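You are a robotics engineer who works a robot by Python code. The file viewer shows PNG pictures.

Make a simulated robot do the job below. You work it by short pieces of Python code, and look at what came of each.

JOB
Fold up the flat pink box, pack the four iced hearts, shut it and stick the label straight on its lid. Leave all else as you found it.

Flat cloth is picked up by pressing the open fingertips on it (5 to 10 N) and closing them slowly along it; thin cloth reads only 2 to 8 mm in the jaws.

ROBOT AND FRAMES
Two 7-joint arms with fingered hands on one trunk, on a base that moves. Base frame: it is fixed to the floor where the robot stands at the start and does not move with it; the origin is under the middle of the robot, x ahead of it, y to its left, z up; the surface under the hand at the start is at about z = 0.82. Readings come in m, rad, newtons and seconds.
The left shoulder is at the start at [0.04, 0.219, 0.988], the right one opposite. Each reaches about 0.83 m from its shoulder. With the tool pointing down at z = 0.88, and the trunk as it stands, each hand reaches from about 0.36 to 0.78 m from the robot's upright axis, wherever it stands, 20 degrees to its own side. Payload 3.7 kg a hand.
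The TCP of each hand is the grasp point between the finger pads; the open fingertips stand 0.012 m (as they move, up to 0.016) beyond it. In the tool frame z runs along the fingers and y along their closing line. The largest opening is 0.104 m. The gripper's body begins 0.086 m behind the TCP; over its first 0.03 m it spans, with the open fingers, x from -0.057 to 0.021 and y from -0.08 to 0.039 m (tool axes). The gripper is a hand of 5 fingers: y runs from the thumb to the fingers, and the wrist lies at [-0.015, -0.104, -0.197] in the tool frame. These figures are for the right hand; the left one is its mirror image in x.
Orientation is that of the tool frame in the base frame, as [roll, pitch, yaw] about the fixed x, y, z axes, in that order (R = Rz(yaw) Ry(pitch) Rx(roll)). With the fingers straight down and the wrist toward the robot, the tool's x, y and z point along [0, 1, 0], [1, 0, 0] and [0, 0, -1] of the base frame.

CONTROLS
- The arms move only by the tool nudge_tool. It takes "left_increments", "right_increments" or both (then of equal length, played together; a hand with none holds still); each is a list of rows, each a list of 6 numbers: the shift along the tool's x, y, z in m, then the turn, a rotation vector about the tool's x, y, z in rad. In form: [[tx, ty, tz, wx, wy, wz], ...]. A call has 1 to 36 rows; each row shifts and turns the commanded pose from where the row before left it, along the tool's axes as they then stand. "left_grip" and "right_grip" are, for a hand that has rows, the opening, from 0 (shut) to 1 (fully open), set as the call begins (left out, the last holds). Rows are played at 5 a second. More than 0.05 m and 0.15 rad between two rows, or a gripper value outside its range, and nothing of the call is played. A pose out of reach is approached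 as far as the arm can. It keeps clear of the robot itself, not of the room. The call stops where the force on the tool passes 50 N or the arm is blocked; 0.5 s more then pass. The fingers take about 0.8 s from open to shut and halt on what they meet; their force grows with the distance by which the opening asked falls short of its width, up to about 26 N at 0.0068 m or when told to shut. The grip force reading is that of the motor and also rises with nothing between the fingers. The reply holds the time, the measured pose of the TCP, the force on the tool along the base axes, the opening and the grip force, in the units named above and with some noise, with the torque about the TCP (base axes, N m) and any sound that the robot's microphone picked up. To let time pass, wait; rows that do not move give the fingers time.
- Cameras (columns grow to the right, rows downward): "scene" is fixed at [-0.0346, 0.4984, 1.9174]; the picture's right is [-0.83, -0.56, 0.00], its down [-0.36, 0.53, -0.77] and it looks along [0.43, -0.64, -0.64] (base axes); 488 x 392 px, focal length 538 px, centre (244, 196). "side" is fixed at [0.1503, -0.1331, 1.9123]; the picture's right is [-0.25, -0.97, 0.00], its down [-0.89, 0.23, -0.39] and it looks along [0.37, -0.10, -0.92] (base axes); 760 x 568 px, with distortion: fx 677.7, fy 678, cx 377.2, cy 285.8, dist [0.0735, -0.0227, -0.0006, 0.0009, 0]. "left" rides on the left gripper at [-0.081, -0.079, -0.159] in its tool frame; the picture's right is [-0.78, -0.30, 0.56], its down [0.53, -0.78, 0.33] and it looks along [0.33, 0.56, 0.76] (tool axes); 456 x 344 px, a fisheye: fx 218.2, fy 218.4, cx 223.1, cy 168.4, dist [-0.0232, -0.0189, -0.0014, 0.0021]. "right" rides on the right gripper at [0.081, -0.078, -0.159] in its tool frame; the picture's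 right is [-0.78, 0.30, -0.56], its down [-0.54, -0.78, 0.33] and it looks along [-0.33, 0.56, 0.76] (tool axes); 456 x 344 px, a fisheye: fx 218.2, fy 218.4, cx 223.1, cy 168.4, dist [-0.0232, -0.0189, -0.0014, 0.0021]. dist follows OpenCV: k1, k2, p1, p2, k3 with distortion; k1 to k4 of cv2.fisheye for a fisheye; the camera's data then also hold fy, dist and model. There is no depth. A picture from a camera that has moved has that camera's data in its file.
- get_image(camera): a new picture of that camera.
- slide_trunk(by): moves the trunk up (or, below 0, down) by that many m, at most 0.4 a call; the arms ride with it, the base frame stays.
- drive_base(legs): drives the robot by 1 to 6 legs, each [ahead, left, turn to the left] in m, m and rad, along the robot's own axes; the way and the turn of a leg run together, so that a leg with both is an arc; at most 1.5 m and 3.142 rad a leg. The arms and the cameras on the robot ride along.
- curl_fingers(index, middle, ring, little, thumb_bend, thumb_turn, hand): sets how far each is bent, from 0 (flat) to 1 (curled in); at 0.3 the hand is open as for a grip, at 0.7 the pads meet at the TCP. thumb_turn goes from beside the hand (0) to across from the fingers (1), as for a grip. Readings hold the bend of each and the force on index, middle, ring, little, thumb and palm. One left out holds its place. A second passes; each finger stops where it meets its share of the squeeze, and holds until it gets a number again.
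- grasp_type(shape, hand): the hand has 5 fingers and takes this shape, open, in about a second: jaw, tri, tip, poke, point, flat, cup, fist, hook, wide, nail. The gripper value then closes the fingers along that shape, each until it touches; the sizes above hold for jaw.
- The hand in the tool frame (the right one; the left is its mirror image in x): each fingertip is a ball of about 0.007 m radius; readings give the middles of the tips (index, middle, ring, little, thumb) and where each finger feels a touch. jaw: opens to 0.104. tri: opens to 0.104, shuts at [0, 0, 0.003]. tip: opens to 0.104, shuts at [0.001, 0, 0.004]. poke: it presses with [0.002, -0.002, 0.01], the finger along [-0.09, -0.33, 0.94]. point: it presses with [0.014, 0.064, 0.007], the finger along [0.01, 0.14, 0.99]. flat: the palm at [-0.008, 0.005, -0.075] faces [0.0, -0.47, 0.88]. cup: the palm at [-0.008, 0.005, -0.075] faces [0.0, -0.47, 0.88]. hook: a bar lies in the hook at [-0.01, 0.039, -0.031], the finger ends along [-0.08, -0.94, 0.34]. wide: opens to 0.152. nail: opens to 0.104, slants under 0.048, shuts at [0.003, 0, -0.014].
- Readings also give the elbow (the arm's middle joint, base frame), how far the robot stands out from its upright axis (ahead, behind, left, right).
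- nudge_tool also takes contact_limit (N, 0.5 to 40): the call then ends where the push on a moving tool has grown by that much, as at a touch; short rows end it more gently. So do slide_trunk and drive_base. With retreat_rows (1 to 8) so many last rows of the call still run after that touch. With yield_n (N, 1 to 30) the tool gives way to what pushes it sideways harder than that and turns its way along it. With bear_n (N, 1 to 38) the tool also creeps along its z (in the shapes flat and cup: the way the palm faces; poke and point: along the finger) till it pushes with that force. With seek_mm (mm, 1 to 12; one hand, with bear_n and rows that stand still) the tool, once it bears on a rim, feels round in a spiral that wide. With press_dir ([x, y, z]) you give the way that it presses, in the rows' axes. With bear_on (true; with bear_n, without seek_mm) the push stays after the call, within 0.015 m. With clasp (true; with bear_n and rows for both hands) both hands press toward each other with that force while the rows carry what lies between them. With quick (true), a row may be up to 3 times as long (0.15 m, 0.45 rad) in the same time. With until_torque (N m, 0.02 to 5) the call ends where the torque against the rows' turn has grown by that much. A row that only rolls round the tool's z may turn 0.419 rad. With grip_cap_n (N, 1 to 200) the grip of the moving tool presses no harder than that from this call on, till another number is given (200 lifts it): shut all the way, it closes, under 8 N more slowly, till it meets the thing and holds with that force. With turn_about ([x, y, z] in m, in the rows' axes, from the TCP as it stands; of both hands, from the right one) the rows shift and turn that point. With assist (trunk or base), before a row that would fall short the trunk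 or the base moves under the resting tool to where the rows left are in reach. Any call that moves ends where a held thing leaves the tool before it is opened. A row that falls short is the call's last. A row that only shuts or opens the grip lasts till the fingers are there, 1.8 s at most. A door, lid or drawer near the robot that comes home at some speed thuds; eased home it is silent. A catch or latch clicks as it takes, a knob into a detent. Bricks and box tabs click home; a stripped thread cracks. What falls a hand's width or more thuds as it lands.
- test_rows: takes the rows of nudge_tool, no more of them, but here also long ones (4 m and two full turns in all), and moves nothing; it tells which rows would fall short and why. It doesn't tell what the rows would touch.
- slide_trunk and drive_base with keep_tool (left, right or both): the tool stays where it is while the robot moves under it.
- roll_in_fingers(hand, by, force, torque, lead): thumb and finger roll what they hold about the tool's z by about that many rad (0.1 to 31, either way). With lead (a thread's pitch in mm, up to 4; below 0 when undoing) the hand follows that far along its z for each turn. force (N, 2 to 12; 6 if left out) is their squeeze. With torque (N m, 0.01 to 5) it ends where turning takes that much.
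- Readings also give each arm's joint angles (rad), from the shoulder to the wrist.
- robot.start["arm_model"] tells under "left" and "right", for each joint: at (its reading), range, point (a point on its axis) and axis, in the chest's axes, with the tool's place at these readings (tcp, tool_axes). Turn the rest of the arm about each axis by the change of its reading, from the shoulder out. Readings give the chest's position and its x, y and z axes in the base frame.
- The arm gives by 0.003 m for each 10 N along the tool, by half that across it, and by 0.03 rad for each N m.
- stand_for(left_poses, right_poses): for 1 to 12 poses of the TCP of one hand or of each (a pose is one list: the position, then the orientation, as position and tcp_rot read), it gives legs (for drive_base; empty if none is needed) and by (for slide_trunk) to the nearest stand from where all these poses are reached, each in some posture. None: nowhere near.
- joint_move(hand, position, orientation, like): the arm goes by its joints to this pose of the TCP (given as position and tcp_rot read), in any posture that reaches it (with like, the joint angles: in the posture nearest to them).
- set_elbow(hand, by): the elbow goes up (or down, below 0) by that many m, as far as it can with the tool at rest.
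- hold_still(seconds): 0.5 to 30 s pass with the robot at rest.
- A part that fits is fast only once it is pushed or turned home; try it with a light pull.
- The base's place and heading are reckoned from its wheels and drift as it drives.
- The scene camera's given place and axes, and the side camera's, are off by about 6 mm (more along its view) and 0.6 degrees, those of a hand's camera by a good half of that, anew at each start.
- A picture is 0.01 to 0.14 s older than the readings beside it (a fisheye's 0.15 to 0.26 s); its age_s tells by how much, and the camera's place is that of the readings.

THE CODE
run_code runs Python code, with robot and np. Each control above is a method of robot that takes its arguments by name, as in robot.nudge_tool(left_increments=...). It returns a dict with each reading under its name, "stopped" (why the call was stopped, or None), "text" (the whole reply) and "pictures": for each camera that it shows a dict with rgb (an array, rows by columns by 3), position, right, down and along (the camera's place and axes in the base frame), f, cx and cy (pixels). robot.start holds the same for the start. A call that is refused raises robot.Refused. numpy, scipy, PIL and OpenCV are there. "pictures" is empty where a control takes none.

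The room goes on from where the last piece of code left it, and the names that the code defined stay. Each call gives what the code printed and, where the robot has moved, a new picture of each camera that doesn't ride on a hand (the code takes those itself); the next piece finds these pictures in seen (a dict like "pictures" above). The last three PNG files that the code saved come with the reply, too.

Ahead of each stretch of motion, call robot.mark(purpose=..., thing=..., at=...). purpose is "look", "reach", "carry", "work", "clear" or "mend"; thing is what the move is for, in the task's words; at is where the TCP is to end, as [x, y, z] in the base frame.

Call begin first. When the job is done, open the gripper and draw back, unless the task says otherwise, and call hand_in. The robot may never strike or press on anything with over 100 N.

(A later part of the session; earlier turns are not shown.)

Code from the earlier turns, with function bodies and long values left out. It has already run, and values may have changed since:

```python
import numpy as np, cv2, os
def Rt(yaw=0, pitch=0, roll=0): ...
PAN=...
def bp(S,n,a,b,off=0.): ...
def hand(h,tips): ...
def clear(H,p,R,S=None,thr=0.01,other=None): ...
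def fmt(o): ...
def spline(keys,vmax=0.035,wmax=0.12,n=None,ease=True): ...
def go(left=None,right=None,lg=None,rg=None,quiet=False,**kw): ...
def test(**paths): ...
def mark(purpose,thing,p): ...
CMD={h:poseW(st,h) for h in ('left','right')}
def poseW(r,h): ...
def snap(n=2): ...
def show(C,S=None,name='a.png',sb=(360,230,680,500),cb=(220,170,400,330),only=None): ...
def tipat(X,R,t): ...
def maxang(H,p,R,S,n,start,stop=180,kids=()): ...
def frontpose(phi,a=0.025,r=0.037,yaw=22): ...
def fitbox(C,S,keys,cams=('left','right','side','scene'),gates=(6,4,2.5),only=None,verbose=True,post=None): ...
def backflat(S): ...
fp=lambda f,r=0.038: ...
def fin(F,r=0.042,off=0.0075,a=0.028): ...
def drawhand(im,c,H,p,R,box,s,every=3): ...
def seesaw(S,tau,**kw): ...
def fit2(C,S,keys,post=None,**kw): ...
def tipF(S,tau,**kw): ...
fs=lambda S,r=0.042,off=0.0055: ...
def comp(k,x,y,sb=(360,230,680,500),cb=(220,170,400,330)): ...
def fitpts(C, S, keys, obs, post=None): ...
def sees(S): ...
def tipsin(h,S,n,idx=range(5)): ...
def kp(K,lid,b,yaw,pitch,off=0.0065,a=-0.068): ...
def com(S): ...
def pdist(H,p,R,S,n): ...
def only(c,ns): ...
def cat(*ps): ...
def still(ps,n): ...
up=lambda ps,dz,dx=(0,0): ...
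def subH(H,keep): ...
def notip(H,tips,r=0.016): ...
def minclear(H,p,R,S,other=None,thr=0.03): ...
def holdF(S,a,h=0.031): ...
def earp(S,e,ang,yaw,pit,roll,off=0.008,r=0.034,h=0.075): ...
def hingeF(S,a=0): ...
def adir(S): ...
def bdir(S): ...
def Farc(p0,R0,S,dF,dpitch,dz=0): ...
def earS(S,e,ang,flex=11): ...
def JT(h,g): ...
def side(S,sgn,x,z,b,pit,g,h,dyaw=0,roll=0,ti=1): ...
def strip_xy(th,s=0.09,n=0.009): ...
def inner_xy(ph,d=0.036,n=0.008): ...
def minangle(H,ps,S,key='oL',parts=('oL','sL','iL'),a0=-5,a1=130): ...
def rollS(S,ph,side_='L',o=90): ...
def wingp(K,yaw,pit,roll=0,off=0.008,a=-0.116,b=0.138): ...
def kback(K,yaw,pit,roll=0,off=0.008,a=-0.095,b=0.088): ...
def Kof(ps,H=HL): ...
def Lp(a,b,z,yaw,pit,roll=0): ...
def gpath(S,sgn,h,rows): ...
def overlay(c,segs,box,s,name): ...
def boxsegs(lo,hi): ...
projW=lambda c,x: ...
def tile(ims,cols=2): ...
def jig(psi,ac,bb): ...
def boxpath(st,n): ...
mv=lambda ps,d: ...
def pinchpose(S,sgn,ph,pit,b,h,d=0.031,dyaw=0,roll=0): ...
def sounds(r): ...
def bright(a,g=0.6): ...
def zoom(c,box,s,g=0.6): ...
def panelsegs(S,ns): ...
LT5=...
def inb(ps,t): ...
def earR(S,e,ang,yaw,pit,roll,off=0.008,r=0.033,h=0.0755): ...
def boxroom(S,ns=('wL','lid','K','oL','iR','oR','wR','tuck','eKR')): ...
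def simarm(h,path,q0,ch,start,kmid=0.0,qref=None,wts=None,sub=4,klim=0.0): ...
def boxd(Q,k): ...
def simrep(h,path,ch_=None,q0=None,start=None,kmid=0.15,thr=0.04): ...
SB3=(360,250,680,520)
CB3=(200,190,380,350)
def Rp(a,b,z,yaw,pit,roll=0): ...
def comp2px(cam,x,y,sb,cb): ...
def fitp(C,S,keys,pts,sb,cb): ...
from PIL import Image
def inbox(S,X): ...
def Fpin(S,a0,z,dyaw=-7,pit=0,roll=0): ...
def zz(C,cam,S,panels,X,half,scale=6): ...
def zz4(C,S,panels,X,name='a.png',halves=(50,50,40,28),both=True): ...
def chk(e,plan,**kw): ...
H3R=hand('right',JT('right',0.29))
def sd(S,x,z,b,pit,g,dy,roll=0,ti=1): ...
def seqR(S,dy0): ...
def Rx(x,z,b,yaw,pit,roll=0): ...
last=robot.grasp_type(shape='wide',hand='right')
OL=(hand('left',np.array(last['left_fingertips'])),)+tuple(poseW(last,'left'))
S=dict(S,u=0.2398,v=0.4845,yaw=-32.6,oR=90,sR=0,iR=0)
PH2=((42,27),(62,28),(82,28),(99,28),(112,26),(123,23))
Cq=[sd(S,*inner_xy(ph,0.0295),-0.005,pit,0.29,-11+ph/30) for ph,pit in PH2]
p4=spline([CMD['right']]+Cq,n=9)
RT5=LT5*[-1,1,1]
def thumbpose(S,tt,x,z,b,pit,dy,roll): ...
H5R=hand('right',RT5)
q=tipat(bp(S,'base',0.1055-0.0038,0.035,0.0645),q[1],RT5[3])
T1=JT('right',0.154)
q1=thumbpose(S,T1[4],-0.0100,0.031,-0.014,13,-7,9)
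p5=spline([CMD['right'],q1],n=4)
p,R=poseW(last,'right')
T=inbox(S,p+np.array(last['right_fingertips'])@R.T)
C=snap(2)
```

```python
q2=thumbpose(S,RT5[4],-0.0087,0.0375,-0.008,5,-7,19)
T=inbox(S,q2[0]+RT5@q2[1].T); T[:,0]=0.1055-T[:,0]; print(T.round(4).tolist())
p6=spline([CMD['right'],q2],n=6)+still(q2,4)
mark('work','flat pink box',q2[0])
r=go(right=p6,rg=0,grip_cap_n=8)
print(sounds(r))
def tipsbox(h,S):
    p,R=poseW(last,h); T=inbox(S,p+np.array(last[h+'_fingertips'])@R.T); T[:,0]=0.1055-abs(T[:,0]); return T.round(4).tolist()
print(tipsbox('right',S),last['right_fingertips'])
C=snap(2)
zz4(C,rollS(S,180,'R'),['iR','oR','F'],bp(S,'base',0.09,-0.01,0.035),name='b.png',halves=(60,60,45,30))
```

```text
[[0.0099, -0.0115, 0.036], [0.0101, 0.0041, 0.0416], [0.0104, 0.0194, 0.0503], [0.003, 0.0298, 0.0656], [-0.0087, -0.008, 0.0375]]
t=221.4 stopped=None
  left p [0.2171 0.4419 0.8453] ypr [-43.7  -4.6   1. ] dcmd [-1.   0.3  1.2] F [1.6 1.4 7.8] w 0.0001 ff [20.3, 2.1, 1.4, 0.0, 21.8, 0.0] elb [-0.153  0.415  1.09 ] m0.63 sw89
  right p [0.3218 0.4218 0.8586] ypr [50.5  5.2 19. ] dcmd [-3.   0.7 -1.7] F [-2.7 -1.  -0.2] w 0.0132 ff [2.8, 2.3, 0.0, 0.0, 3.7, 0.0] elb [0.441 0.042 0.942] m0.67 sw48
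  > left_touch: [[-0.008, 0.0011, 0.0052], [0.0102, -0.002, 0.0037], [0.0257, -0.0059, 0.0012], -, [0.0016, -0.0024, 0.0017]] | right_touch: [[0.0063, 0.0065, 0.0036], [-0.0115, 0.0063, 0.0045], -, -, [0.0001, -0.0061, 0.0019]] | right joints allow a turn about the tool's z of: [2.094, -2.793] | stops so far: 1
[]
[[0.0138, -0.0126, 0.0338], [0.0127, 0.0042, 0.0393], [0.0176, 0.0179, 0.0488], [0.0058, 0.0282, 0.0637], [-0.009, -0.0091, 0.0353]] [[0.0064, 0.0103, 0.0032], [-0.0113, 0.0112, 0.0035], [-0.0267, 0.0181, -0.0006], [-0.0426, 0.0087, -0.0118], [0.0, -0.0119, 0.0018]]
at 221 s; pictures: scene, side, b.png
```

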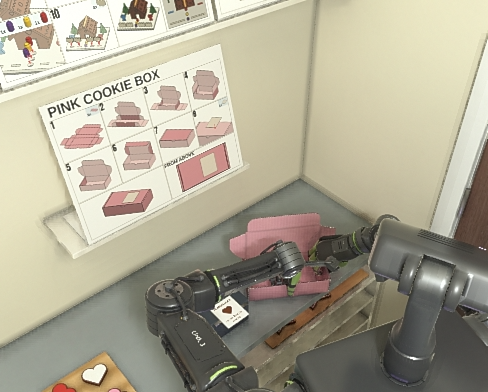

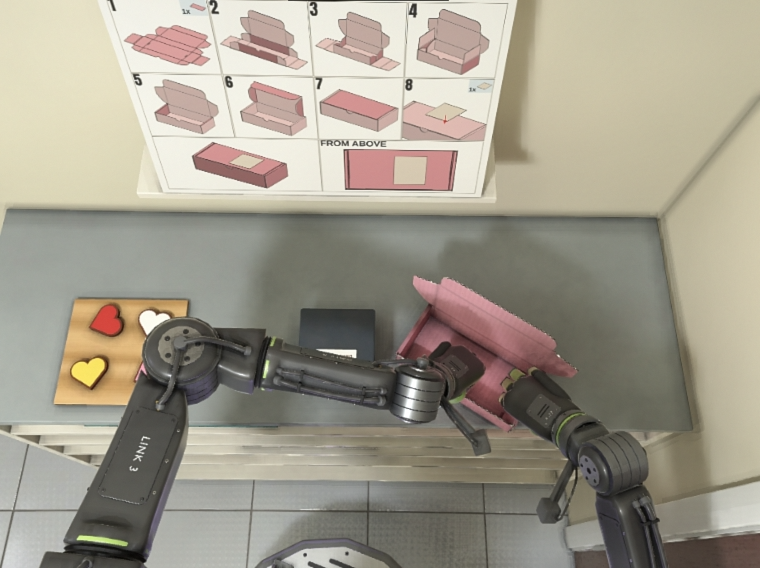

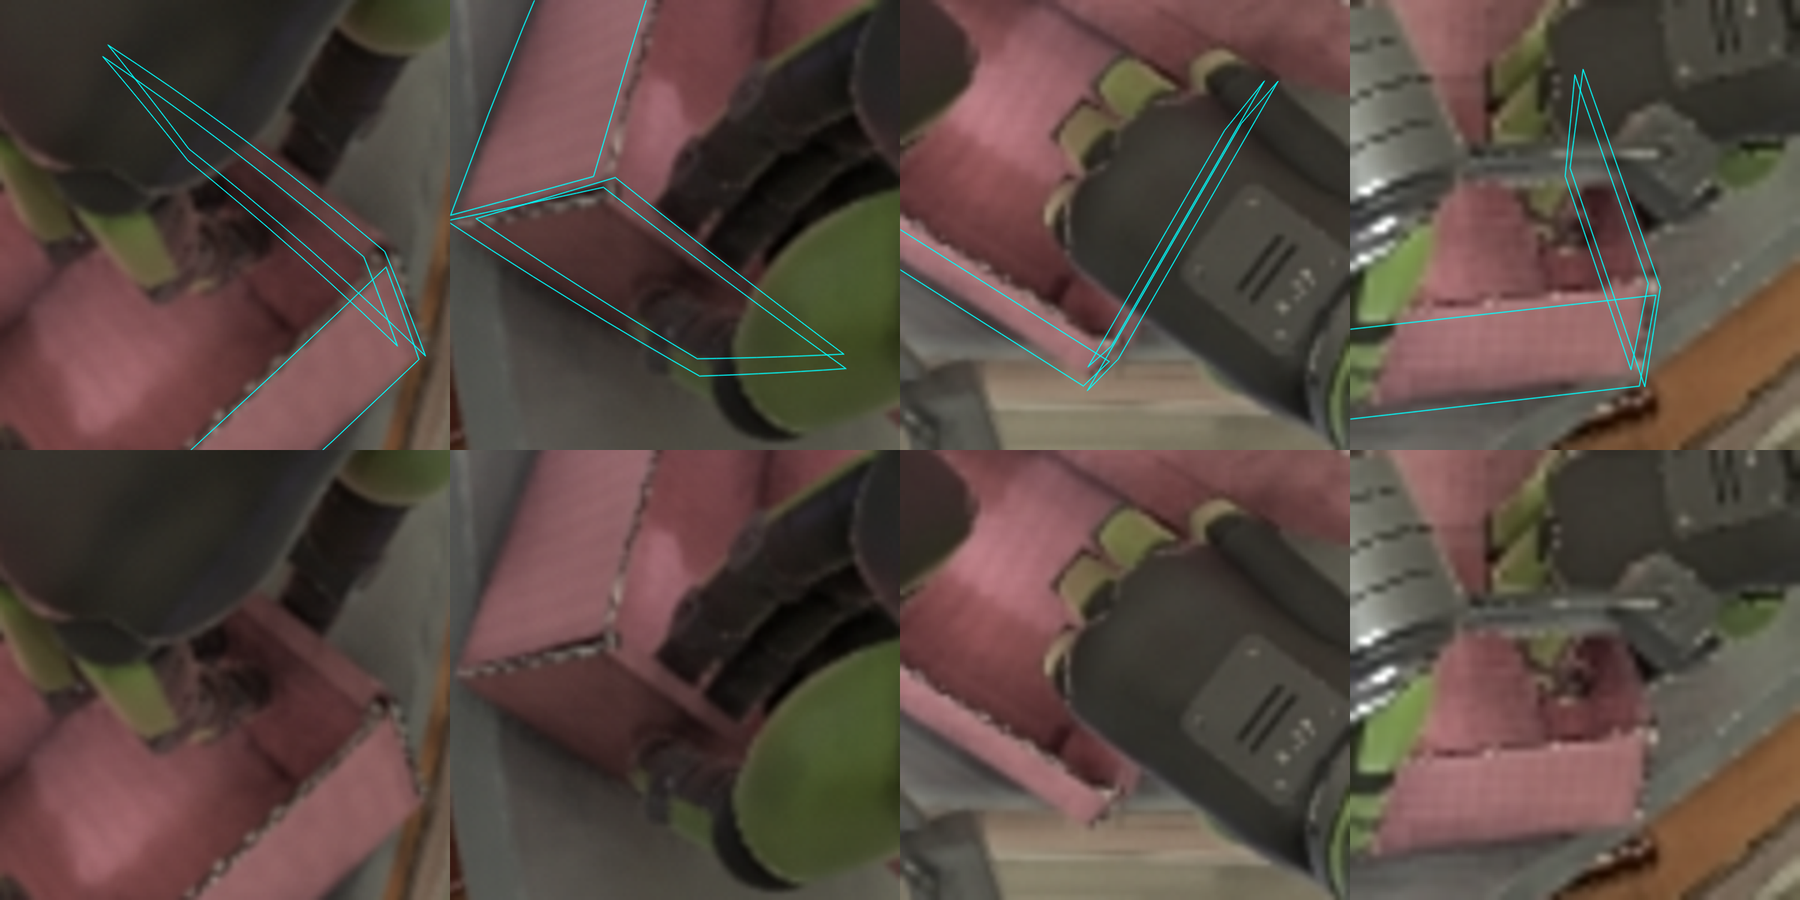

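```python
mark('work','flat pink box',q2[0])
r=go(right=still(q2,5),rg=0,grip_cap_n=13)
print(sounds(r))
print(tipsbox('right',S),last['right_fingertips'])
C=snap(2)
S1=fitbox(C,rollS(S,178,'R'),['u','v','yaw','K','F'],gates=(4,2.5))
zz4(C,S1,['iR','oR','F'],bp(S,'base',0.10,-0.02,0.035),name='b.png',halves=(45,45,35,25))
```

```text
t=222.5 stopped=None
  left p [0.2172 0.4421 0.8453] ypr [-43.7  -4.4   1. ] dcmd [-0.9  0.4  1.2] F [1.7 0.9 6.2] w 0.0001 ff [20.4, 2.0, 1.4, 0.0, 21.7, 0.0] elb [-0.153  0.415  1.09 ] m0.63 sw89
  right p [0.3221 0.4219 0.859 ] ypr [50.5  5.3 19. ] dcmd [-2.7  0.8 -1.3] F [-2.3 -0.4  0.6] w 0.0098 ff [6.1, 3.8, 0.0, 0.1, 8.5, 0.0] elb [0.441 0.042 0.942] m0.67 sw48
  > left_touch: [[-0.0072, 0.0006, 0.0044], [0.0098, -0.0021, 0.0041], [0.0257, -0.0056, 0.0009], -, [0.0011, -0.0029, 0.0013]] | right_touch: [[0.0058, 0.0057, 0.006], [-0.0102, 0.0057, 0.0054], -, -, [0.0001, -0.0064, 0.0014]] | right joints allow a turn about the tool's z of: [2.094, -2.793] | stops so far: 1
[]
[[0.0133, -0.0112, 0.0346], [0.0127, 0.0028, 0.0382], [0.0149, 0.0187, 0.0488], [0.0048, 0.0277, 0.064], [-0.0088, -0.0079, 0.0355]] [[0.0051, 0.0102, 0.0032], [-0.0093, 0.0111, 0.0045], [-0.0274, 0.0157, -0.0001], [-0.0419, 0.0078, -0.012], [-0.0008, -0.0114, 0.0023]]
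{'u': 0.2392, 'v': 0.4846, 'yaw': -32.2, 'F': 87.2, 'K': 90.6, 'lid': 0.0, 'eKL': 90.0, 'eKR': 89.0, 'eFL': 90.0, 'oL': 90.0, 'sL': 90.0, 'iL': 90.0, 'eFR': 94.0, 'z': 0.8206, 'tilt': 0.0, 'bank': 0.0, 'wR': 0.0, 'oR': 90.0, 'wL': 0.0, 'sR': 89.0, 'iR': 89.0} med 0.56 {'left': (369, 548), 'right': (247, 508), 'side': (300, 2942), 'scene': (241, 1405)}
at 223 s; pictures: scene, side, b.png
```

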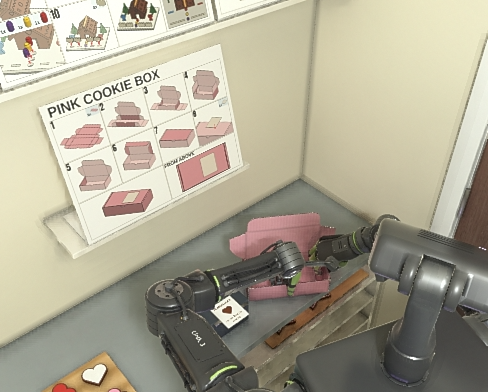

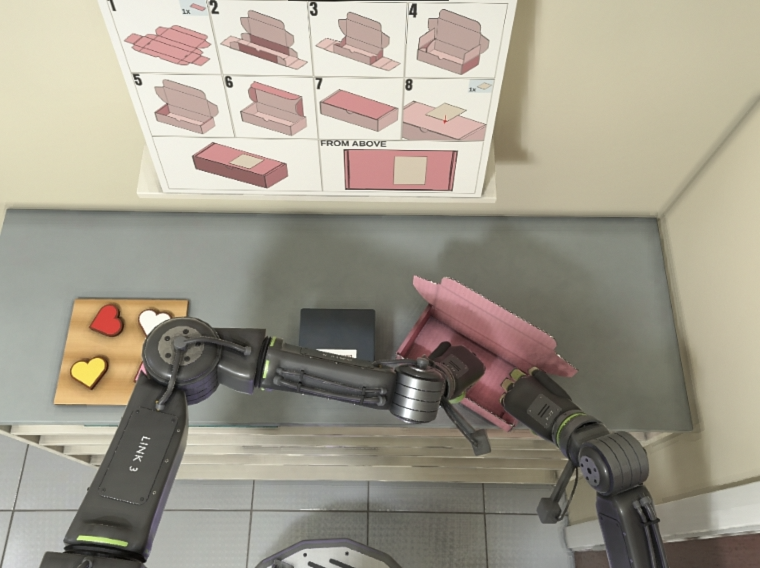

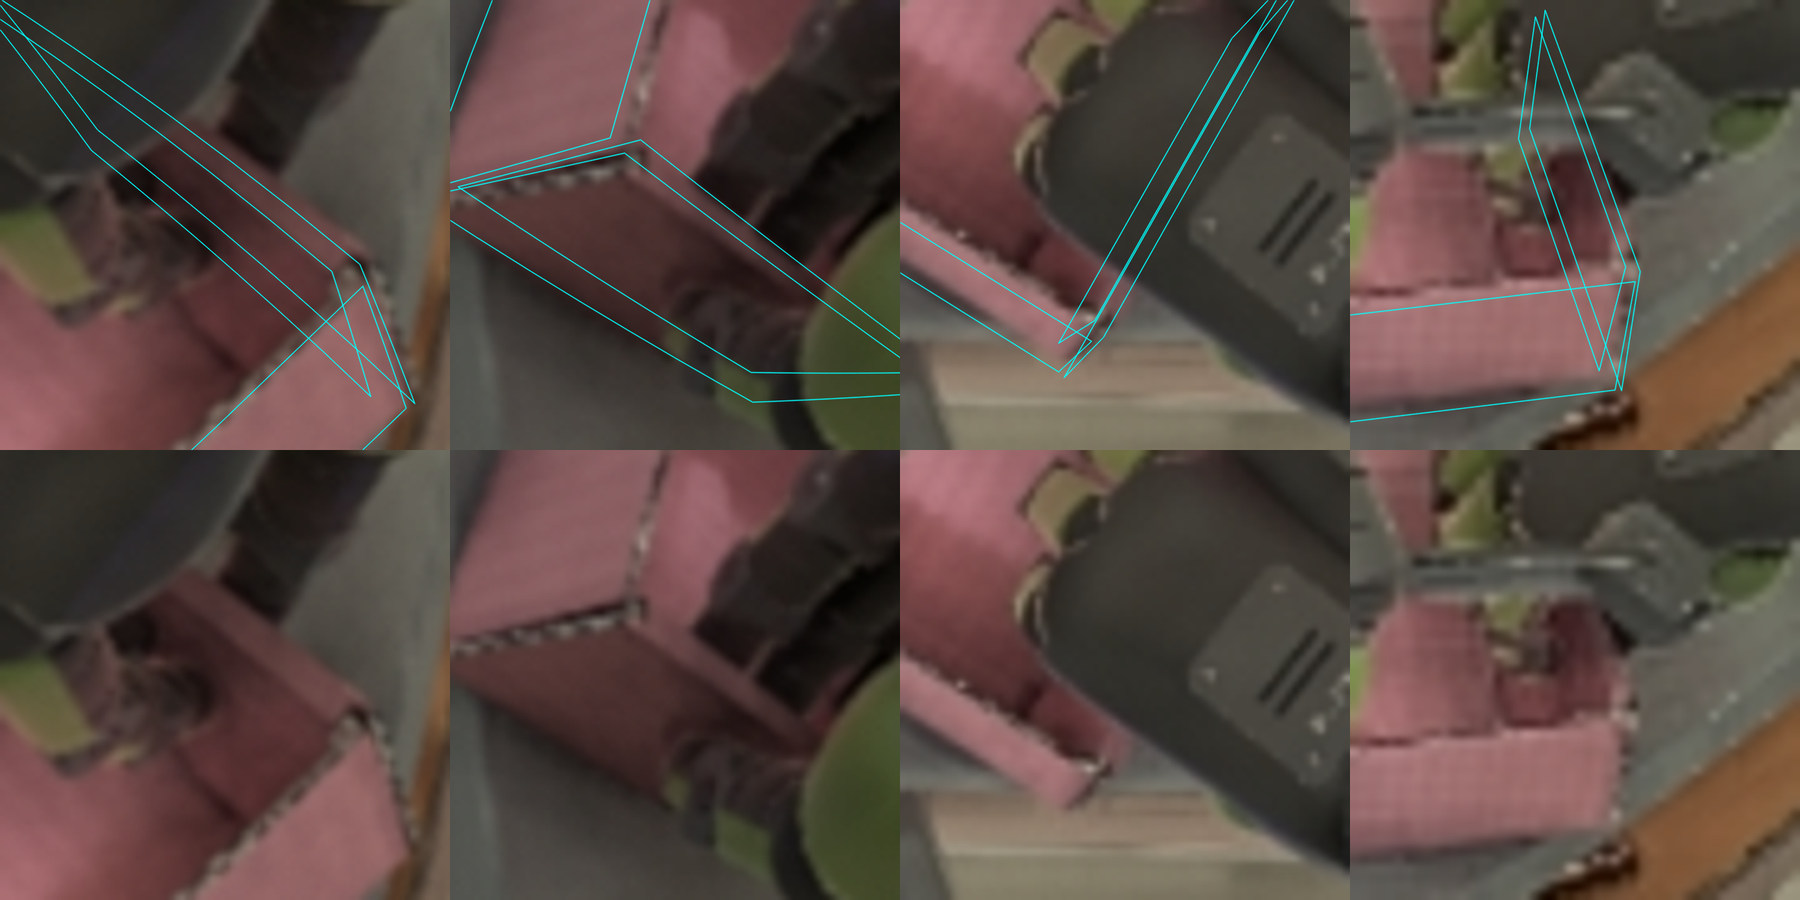

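```python
q3=thumbpose(S,RT5[4],-0.0087,0.034,-0.008,9,-9,19)
q4=up(q3,-0.016)
p7=spline([CMD['right'],q3],n=3,ease=False)+spline([q3,q4],n=8,ease=False)+still(q4,2)
mark('work','flat pink box',q4[0])
r=go(right=p7,rg=0,grip_cap_n=11)
print(sounds(r))
print(tipsbox('right',S),last['right_fingertips'])
C=snap(2)
zz4(C,S1,['iR','oR','F'],bp(S,'base',0.10,-0.02,0.035),name='b.png',halves=(45,45,35,25))
```

```text
t=225.2 stopped=None
  left p [0.2165 0.4421 0.8444] ypr [-43.7  -4.2   1. ] dcmd [-1.6  0.5  0.3] F [3.6 2.1 3.7] w 0.0001 ff [22.5, 1.9, 1.9, 0.1, 22.0, 0.0] elb [-0.153  0.416  1.089] m0.63 sw89
  right p [0.321  0.4212 0.8542] ypr [48.1 10.  19.8] dcmd [-4.   0.1 12.9] F [-3.7 -3.6 21. ] w 0.0109 ff [8.6, 8.3, 0.0, 0.0, 12.0, 0.2] elb [0.438 0.03  0.932] m0.67 sw48
  > left_touch: [[-0.0073, 0.0021, 0.0046], [0.0103, -0.0014, 0.0039], [0.026, -0.0044, 0.0009], -, [0.0007, -0.0027, 0.0012]] | right_touch: [[0.005, 0.0058, 0.0041], [-0.0117, 0.0069, 0.0061], -, -, [-0.001, -0.0058, 0.0027]] | right joints allow a turn about the tool's z of: [1.745, -2.967] | stops so far: 1
[]
[[0.0144, -0.0122, 0.0309], [0.0123, 0.0045, 0.0363], [0.014, 0.0172, 0.045], [0.0018, 0.0259, 0.0599], [-0.0074, -0.0089, 0.0307]] [[0.0051, 0.0105, 0.0029], [-0.0126, 0.011, 0.0036], [-0.027, 0.0154, 0.0003], [-0.042, 0.0067, -0.0119], [-0.0012, -0.0106, 0.0017]]
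at 225 s; pictures: scene, side, b.png
```

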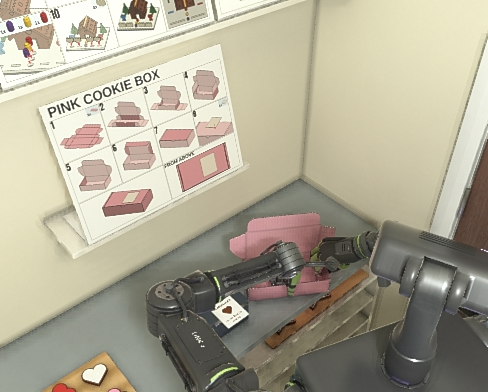

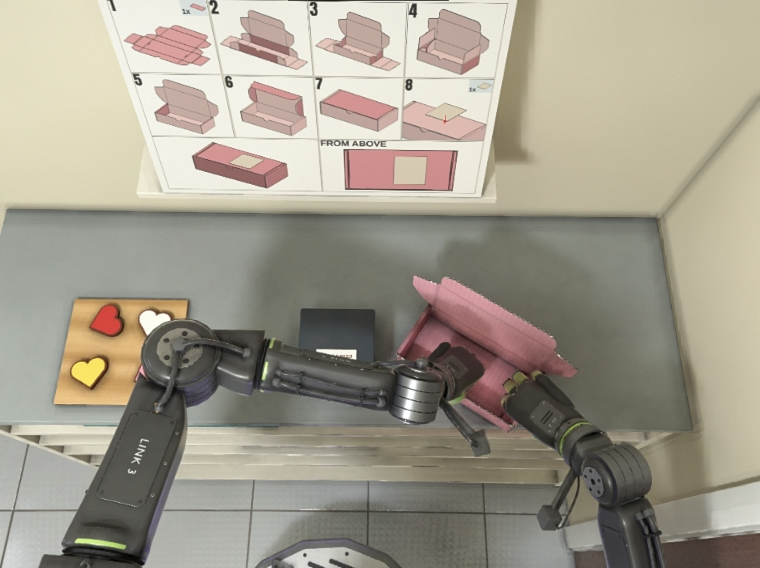

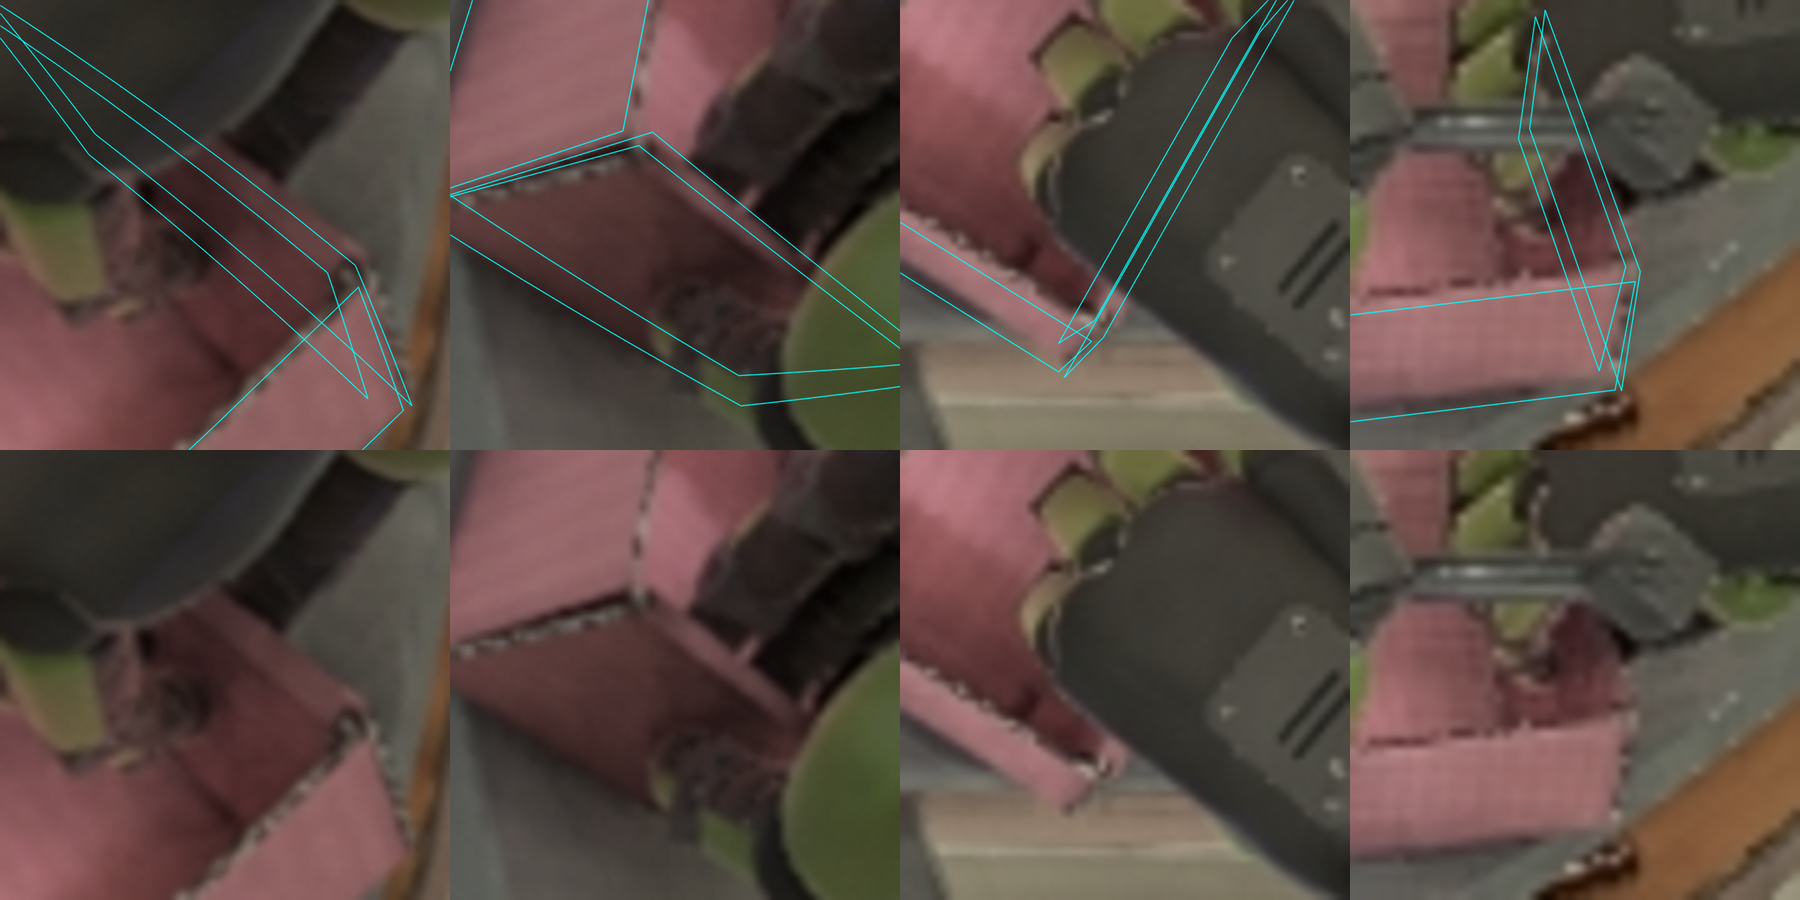

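```python
C=snap(3)
S2=fitbox(C,dict(S1,sR=90,iR=76),['u','v','yaw','K','F'],gates=(4,2.5),cams=('left','side','scene'))
X=bp(S,'base',0.095,-0.03,0.025)
ims=[zz(C,'left',dict(S2,sR=90,iR=i),['iR'],X,40) for i in (70,80)]+[zz(C,'left',None,[],X,40)]
ims2=[zz(C,'side',dict(S2,sR=90,iR=i),['iR'],X,24) for i in (70,80)]+[zz(C,'side',None,[],X,24)]
im=np.vstack([np.hstack(ims),np.hstack(ims2)]); im=(255*(im/255.)**0.7).astype(np.uint8); Image.fromarray(im).save('a.png')
```

```text
{'u': 0.2393, 'v': 0.4846, 'yaw': -32.3, 'F': 86.2, 'K': 90.6, 'lid': 0.0, 'eKL': 90.0, 'eKR': 89.0, 'eFL': 90.0, 'oL': 90.0, 'sL': 90.0, 'iL': 90.0, 'eFR': 94.0, 'z': 0.8206, 'tilt': 0.0, 'bank': 0.0, 'wR': 0.0, 'oR': 90.0, 'wL': 0.0, 'sR': 90.0, 'iR': 76.0} med 0.31 {'left': (312, 584), 'side': (310, 2939), 'scene': (248, 1439)}
at 225 s; pictures: a.png
```

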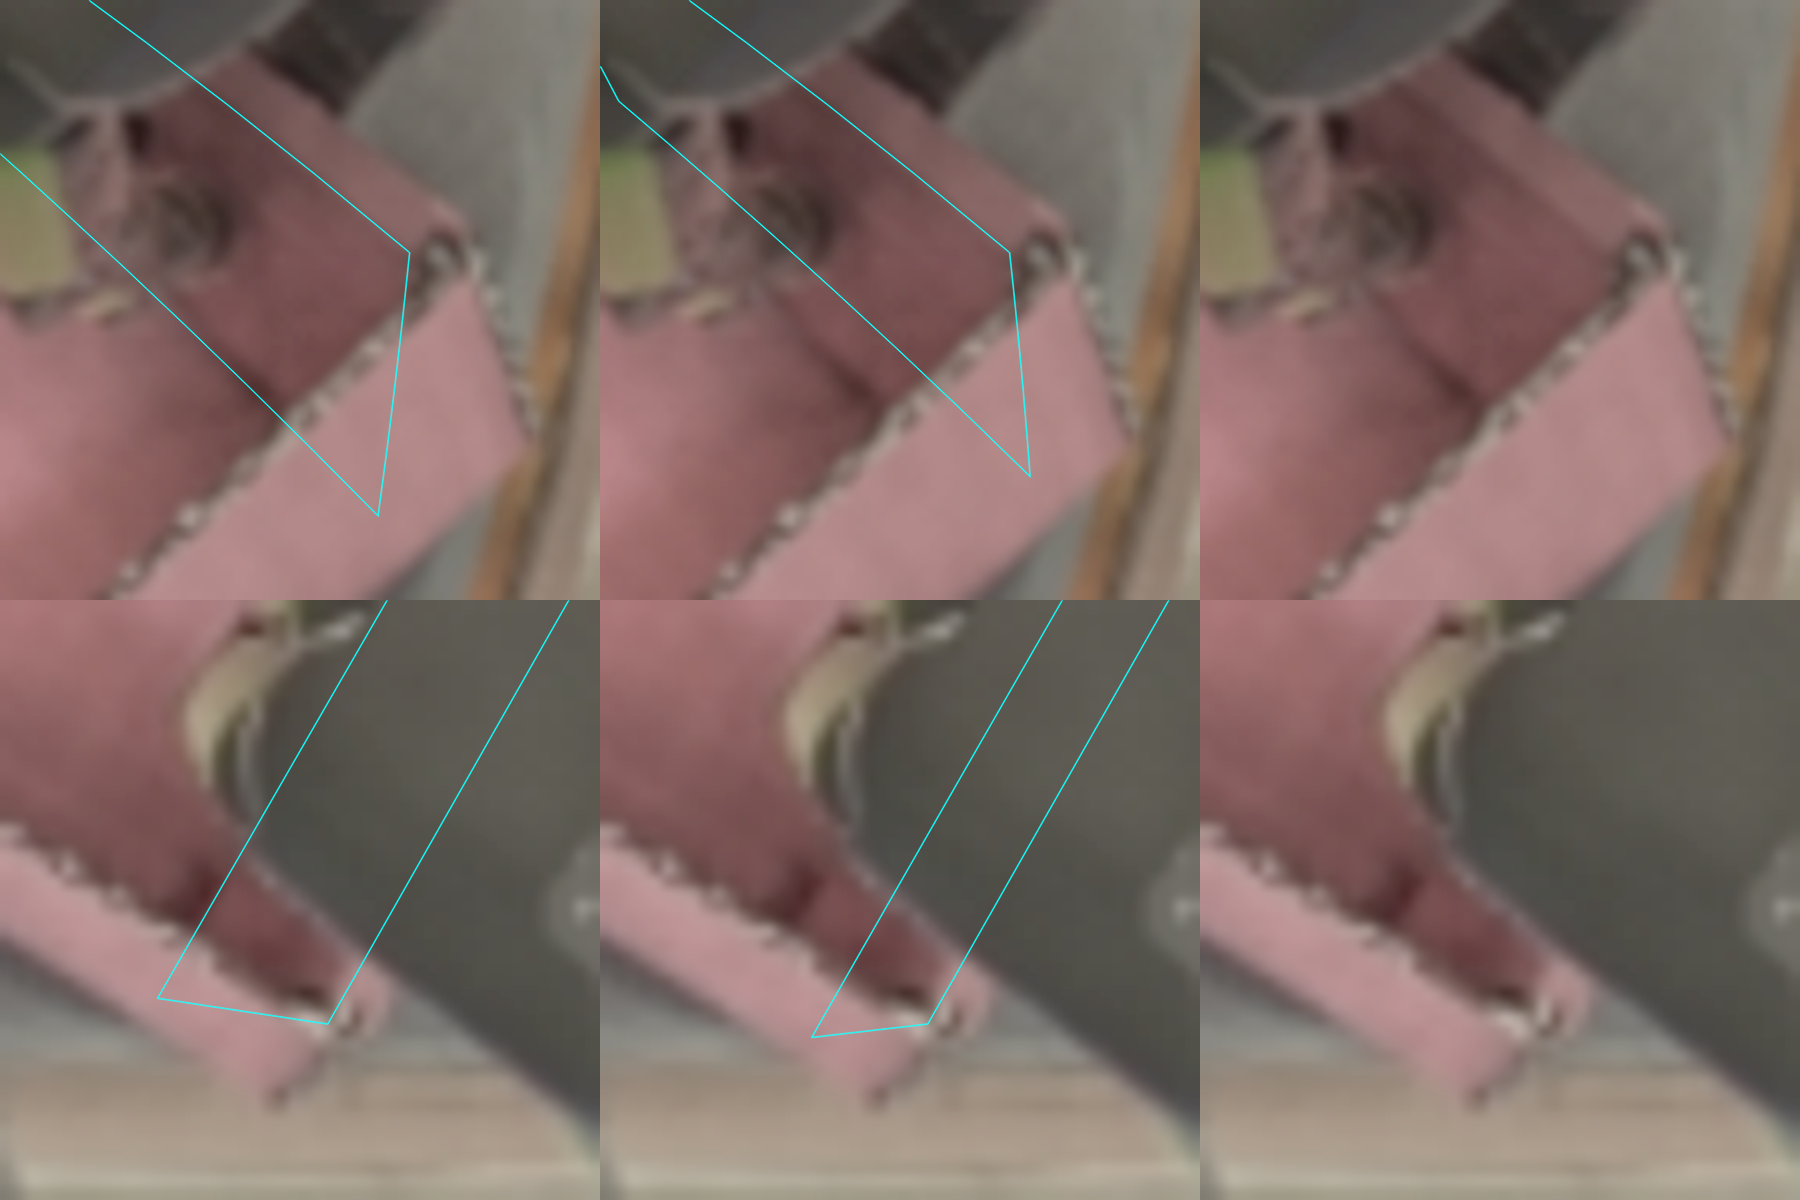

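```python
q5=up(q4,0.0135)
p8=spline([CMD['right'],q5],n=4)+still(q5,6)
mark('work','flat pink box',q5[0])
r=go(right=p8,rg=0,grip_cap_n=200)
print(sounds(r))
print(tipsbox('right',S),last['right_fingertips'])
C=snap(3)
ims=[zz(C,'left',dict(S2,sR=90,iR=i),['iR'],X,40) for i in (72,88)]+[zz(C,'left',None,[],X,40)]
ims2=[zz(C,'side',dict(S2,sR=90,iR=i),['iR'],X,24) for i in (72,88)]+[zz(C,'right',None,[],X,50)]
im=np.vstack([np.hstack(ims),np.hstack(ims2)]); im=(255*(im/255.)**0.7).astype(np.uint8); Image.fromarray(im).resize((1350,900)).save('a.png')
```

```text
t=227.3 stopped=None
  left p [0.2166 0.4408 0.8457] ypr [-43.7  -4.3   1. ] dcmd [-1.5 -0.9  1.6] F [2.3 1.  5.9] w 0.0001 ff [20.4, 1.5, 2.3, 0.1, 22.1, 0.0] elb [-0.153  0.416  1.089] m0.63 sw89
  right p [0.3225 0.4217 0.8559] ypr [48.5  9.1 19. ] dcmd [-2.4  0.6  1.1] F [-2.7 -1.8  1.4] w 0.0079 ff [13.7, 9.3, 1.5, 0.1, 22.7, 0.1] elb [0.441 0.029 0.936] m0.67 sw48
  > left_touch: [[-0.0066, 0.0007, 0.0057], [0.0095, -0.0021, 0.0043], [0.0272, -0.0063, 0.0013], -, [0.001, -0.0033, 0.0016]] | right_touch: [[0.0029, 0.0069, 0.0043], [-0.0108, 0.0065, 0.0054], [-0.0285, 0.0064, -0.0005], -, [-0.0023, -0.0053, 0.0024]] | right joints allow a turn about the tool's z of: [1.92, -2.967] | stops so far: 1
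[]
[[0.0134, -0.0089, 0.0332], [0.0117, 0.0045, 0.0365], [0.0109, 0.0187, 0.0475], [0.0012, 0.0275, 0.0611], [-0.0088, -0.0062, 0.0323]] [[0.0029, 0.0109, 0.003], [-0.0109, 0.011, 0.0043], [-0.0279, 0.0133, -0.0012], [-0.042, 0.0067, -0.0119], [-0.0026, -0.0108, 0.0024]]
at 227 s; pictures: scene, side, a.png
```

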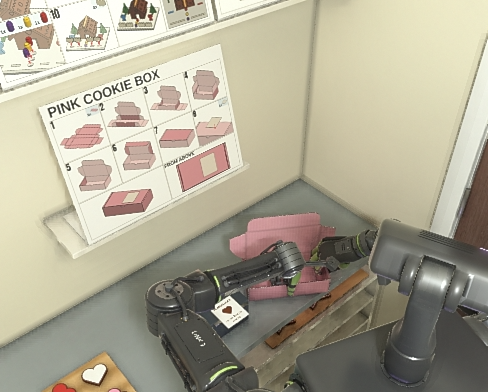

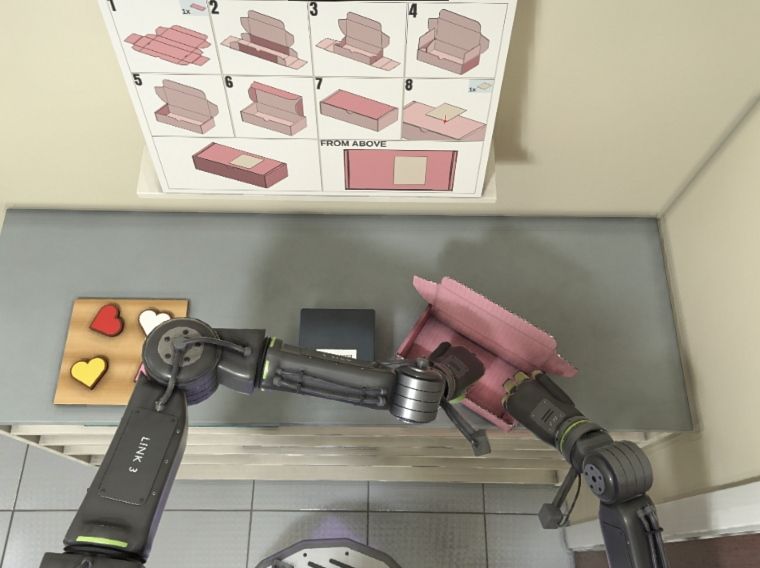

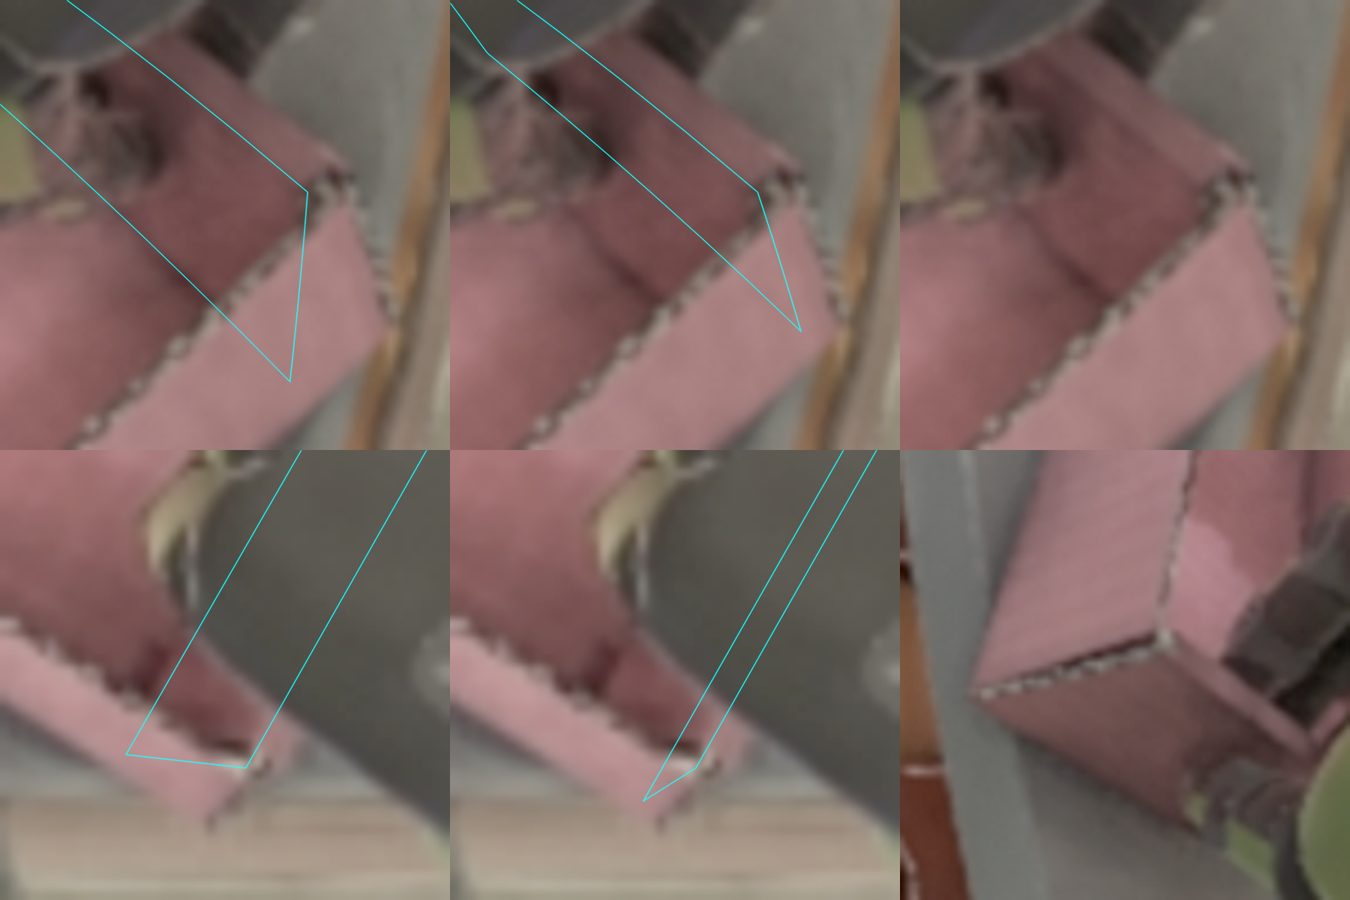

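```python
C=snap(4)
def zz2(C,cam,Ss,X,half,gam=0.7,size=600):
    c=projW(C[cam],np.array(X)); x0,y0=int(c[0]-half),int(c[1]-half)
    im=np.array(Image.fromarray(C[cam]['rgb']).crop((x0,y0,x0+2*half,y0+2*half)).resize((size,size),Image.LANCZOS)); k=size/(2*half)
    im=(255*(im/255.)**gam).astype(np.uint8).copy()
    for S_,panels,col in Ss:
        for n in panels:
            P_=np.array(PAN[n][3])
            for i in range(len(P_)):
                t=np.linspace(0,1,12)[:,None]; Q=P_[i]*(1-t)+P_[(i+1)%len(P_)]*t
                uv=np.array([projW(C[cam],bp(S_,n,a,b,0)) for a,b in Q]); uv=((uv-[x0,y0])+0.5)*k
                cv2.polylines(im,[np.round(uv*16).astype(np.int32)],False,col,1,cv2.LINE_AA,4)
    return im
X=bp(S,'base',0.103,-0.045,0.035)
Ss=[(dict(S2,F=90,oR=90),['F','oR'],(0,255,255))]
im=np.vstack([np.hstack([zz2(C,c,s_,X,h) for c,h in(('left',28),('right',36),('side',16))]) for s_ in (Ss,[])])
Image.fromarray(im).save('a.png')
```

```text
at 227 s; pictures: a.png
```

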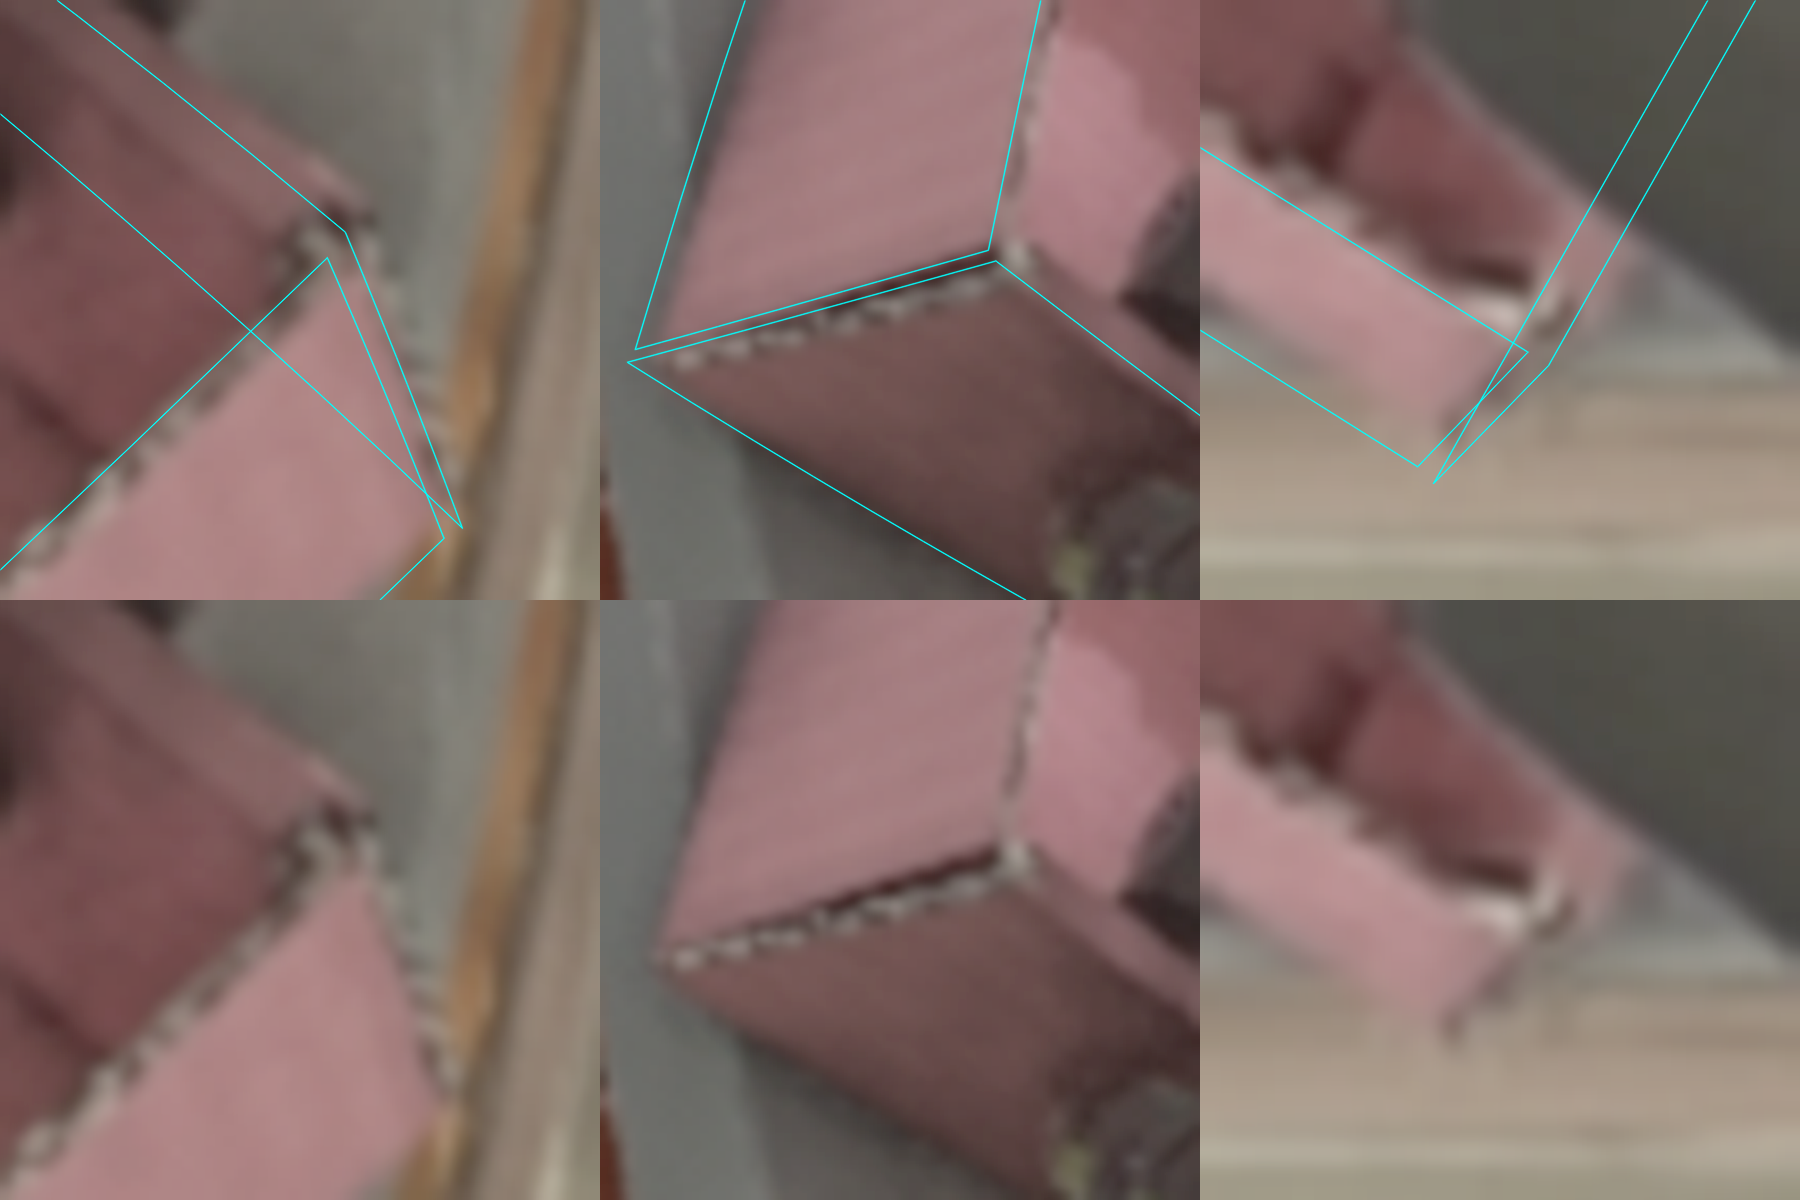

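```python
RT6=np.array([[0.005,0.0100,0.003],[-0.011,0.011,0.004],[-0.0275,0.013,-0.0005],[-0.042,0.007,-0.012],[-0.001,-0.0100,0.002]]); H6=hand('right',RT6)
T1=JT('right',0.135)
def Tb(q,T): 
    T=inbox(S,q[0]+T@q[1].T); T[:,0]=0.1055-T[:,0]; return T.round(4).tolist()
qA=thumbpose(S,T1[4],-0.0115,0.0245,-0.006,1,-7,30)
qB=thumbpose(S,RT6[4],-0.0075,0.0250,-0.006,12,-7,31)
print(Tb(qA,T1)); print(Tb(qB,RT6))
for q,H in((qA,hand('right',T1)),(qB,H6)): print(fmt({k:v for k,v in clear(H,*q,rollS(S,170,'R'),0.025,OL).items() if k[0] not in('oR','sR','iR','eFR','eKR')}))
pa=spline([CMD['right'],qA],n=4); pb=spline([qA,qB],n=6)
o=simrep('right',pa+pb); test(right=pa+pb)
```

```text
[[0.0177, -0.0074, 0.0211], [0.016, 0.0073, 0.0295], [0.0155, 0.0193, 0.041], [0.0158, 0.0259, 0.0597], [-0.0115, -0.006, 0.0245]]
[[0.0129, -0.0103, 0.0246], [0.0124, 0.0038, 0.0322], [0.012, 0.0155, 0.0448], [0.0029, 0.0217, 0.0609], [-0.0075, -0.006, 0.025]]
F/index:23 F/index1:15 F/palm:24 K/little:19 K/ring:24 base/index:13 base/middle:22 base/thumb:19 counter/index:15 counter/middle:24 counter/thumb:19 lid/little:17 lid/little1:23 lid/ring:25 other/index:13 other/index1:13 other/middle:11 other/middle1:11 other/palm:20 other/ring:20 other/ring1:19 wR/little:18
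F/index:18 F/index1:12 K/little:23 base/index:17 base/middle:24 base/thumb:18 counter/index:19 counter/thumb:19 lid/little:21 other/index:22 other/index1:22 other/middle:15 other/middle1:15 other/ring:22 other/ring1:22 wR/little:21
right margin 0.57@3 links:  | end elbow [ 0.488 -0.002  0.996] q [ 0.64  0.95 -0.86  1.91  1.13 -0.66 -0.74]
test: every row is in reach
right fingertips at the last pose, as now bent (base frame): [[0.338, -0.408, 0.845], [0.346, -0.417, 0.852], [0.353, -0.427, 0.865], [0.351, -0.437, 0.88], [0.325, -0.425, 0.845]]
at 227 s; pictures: scene, side
```

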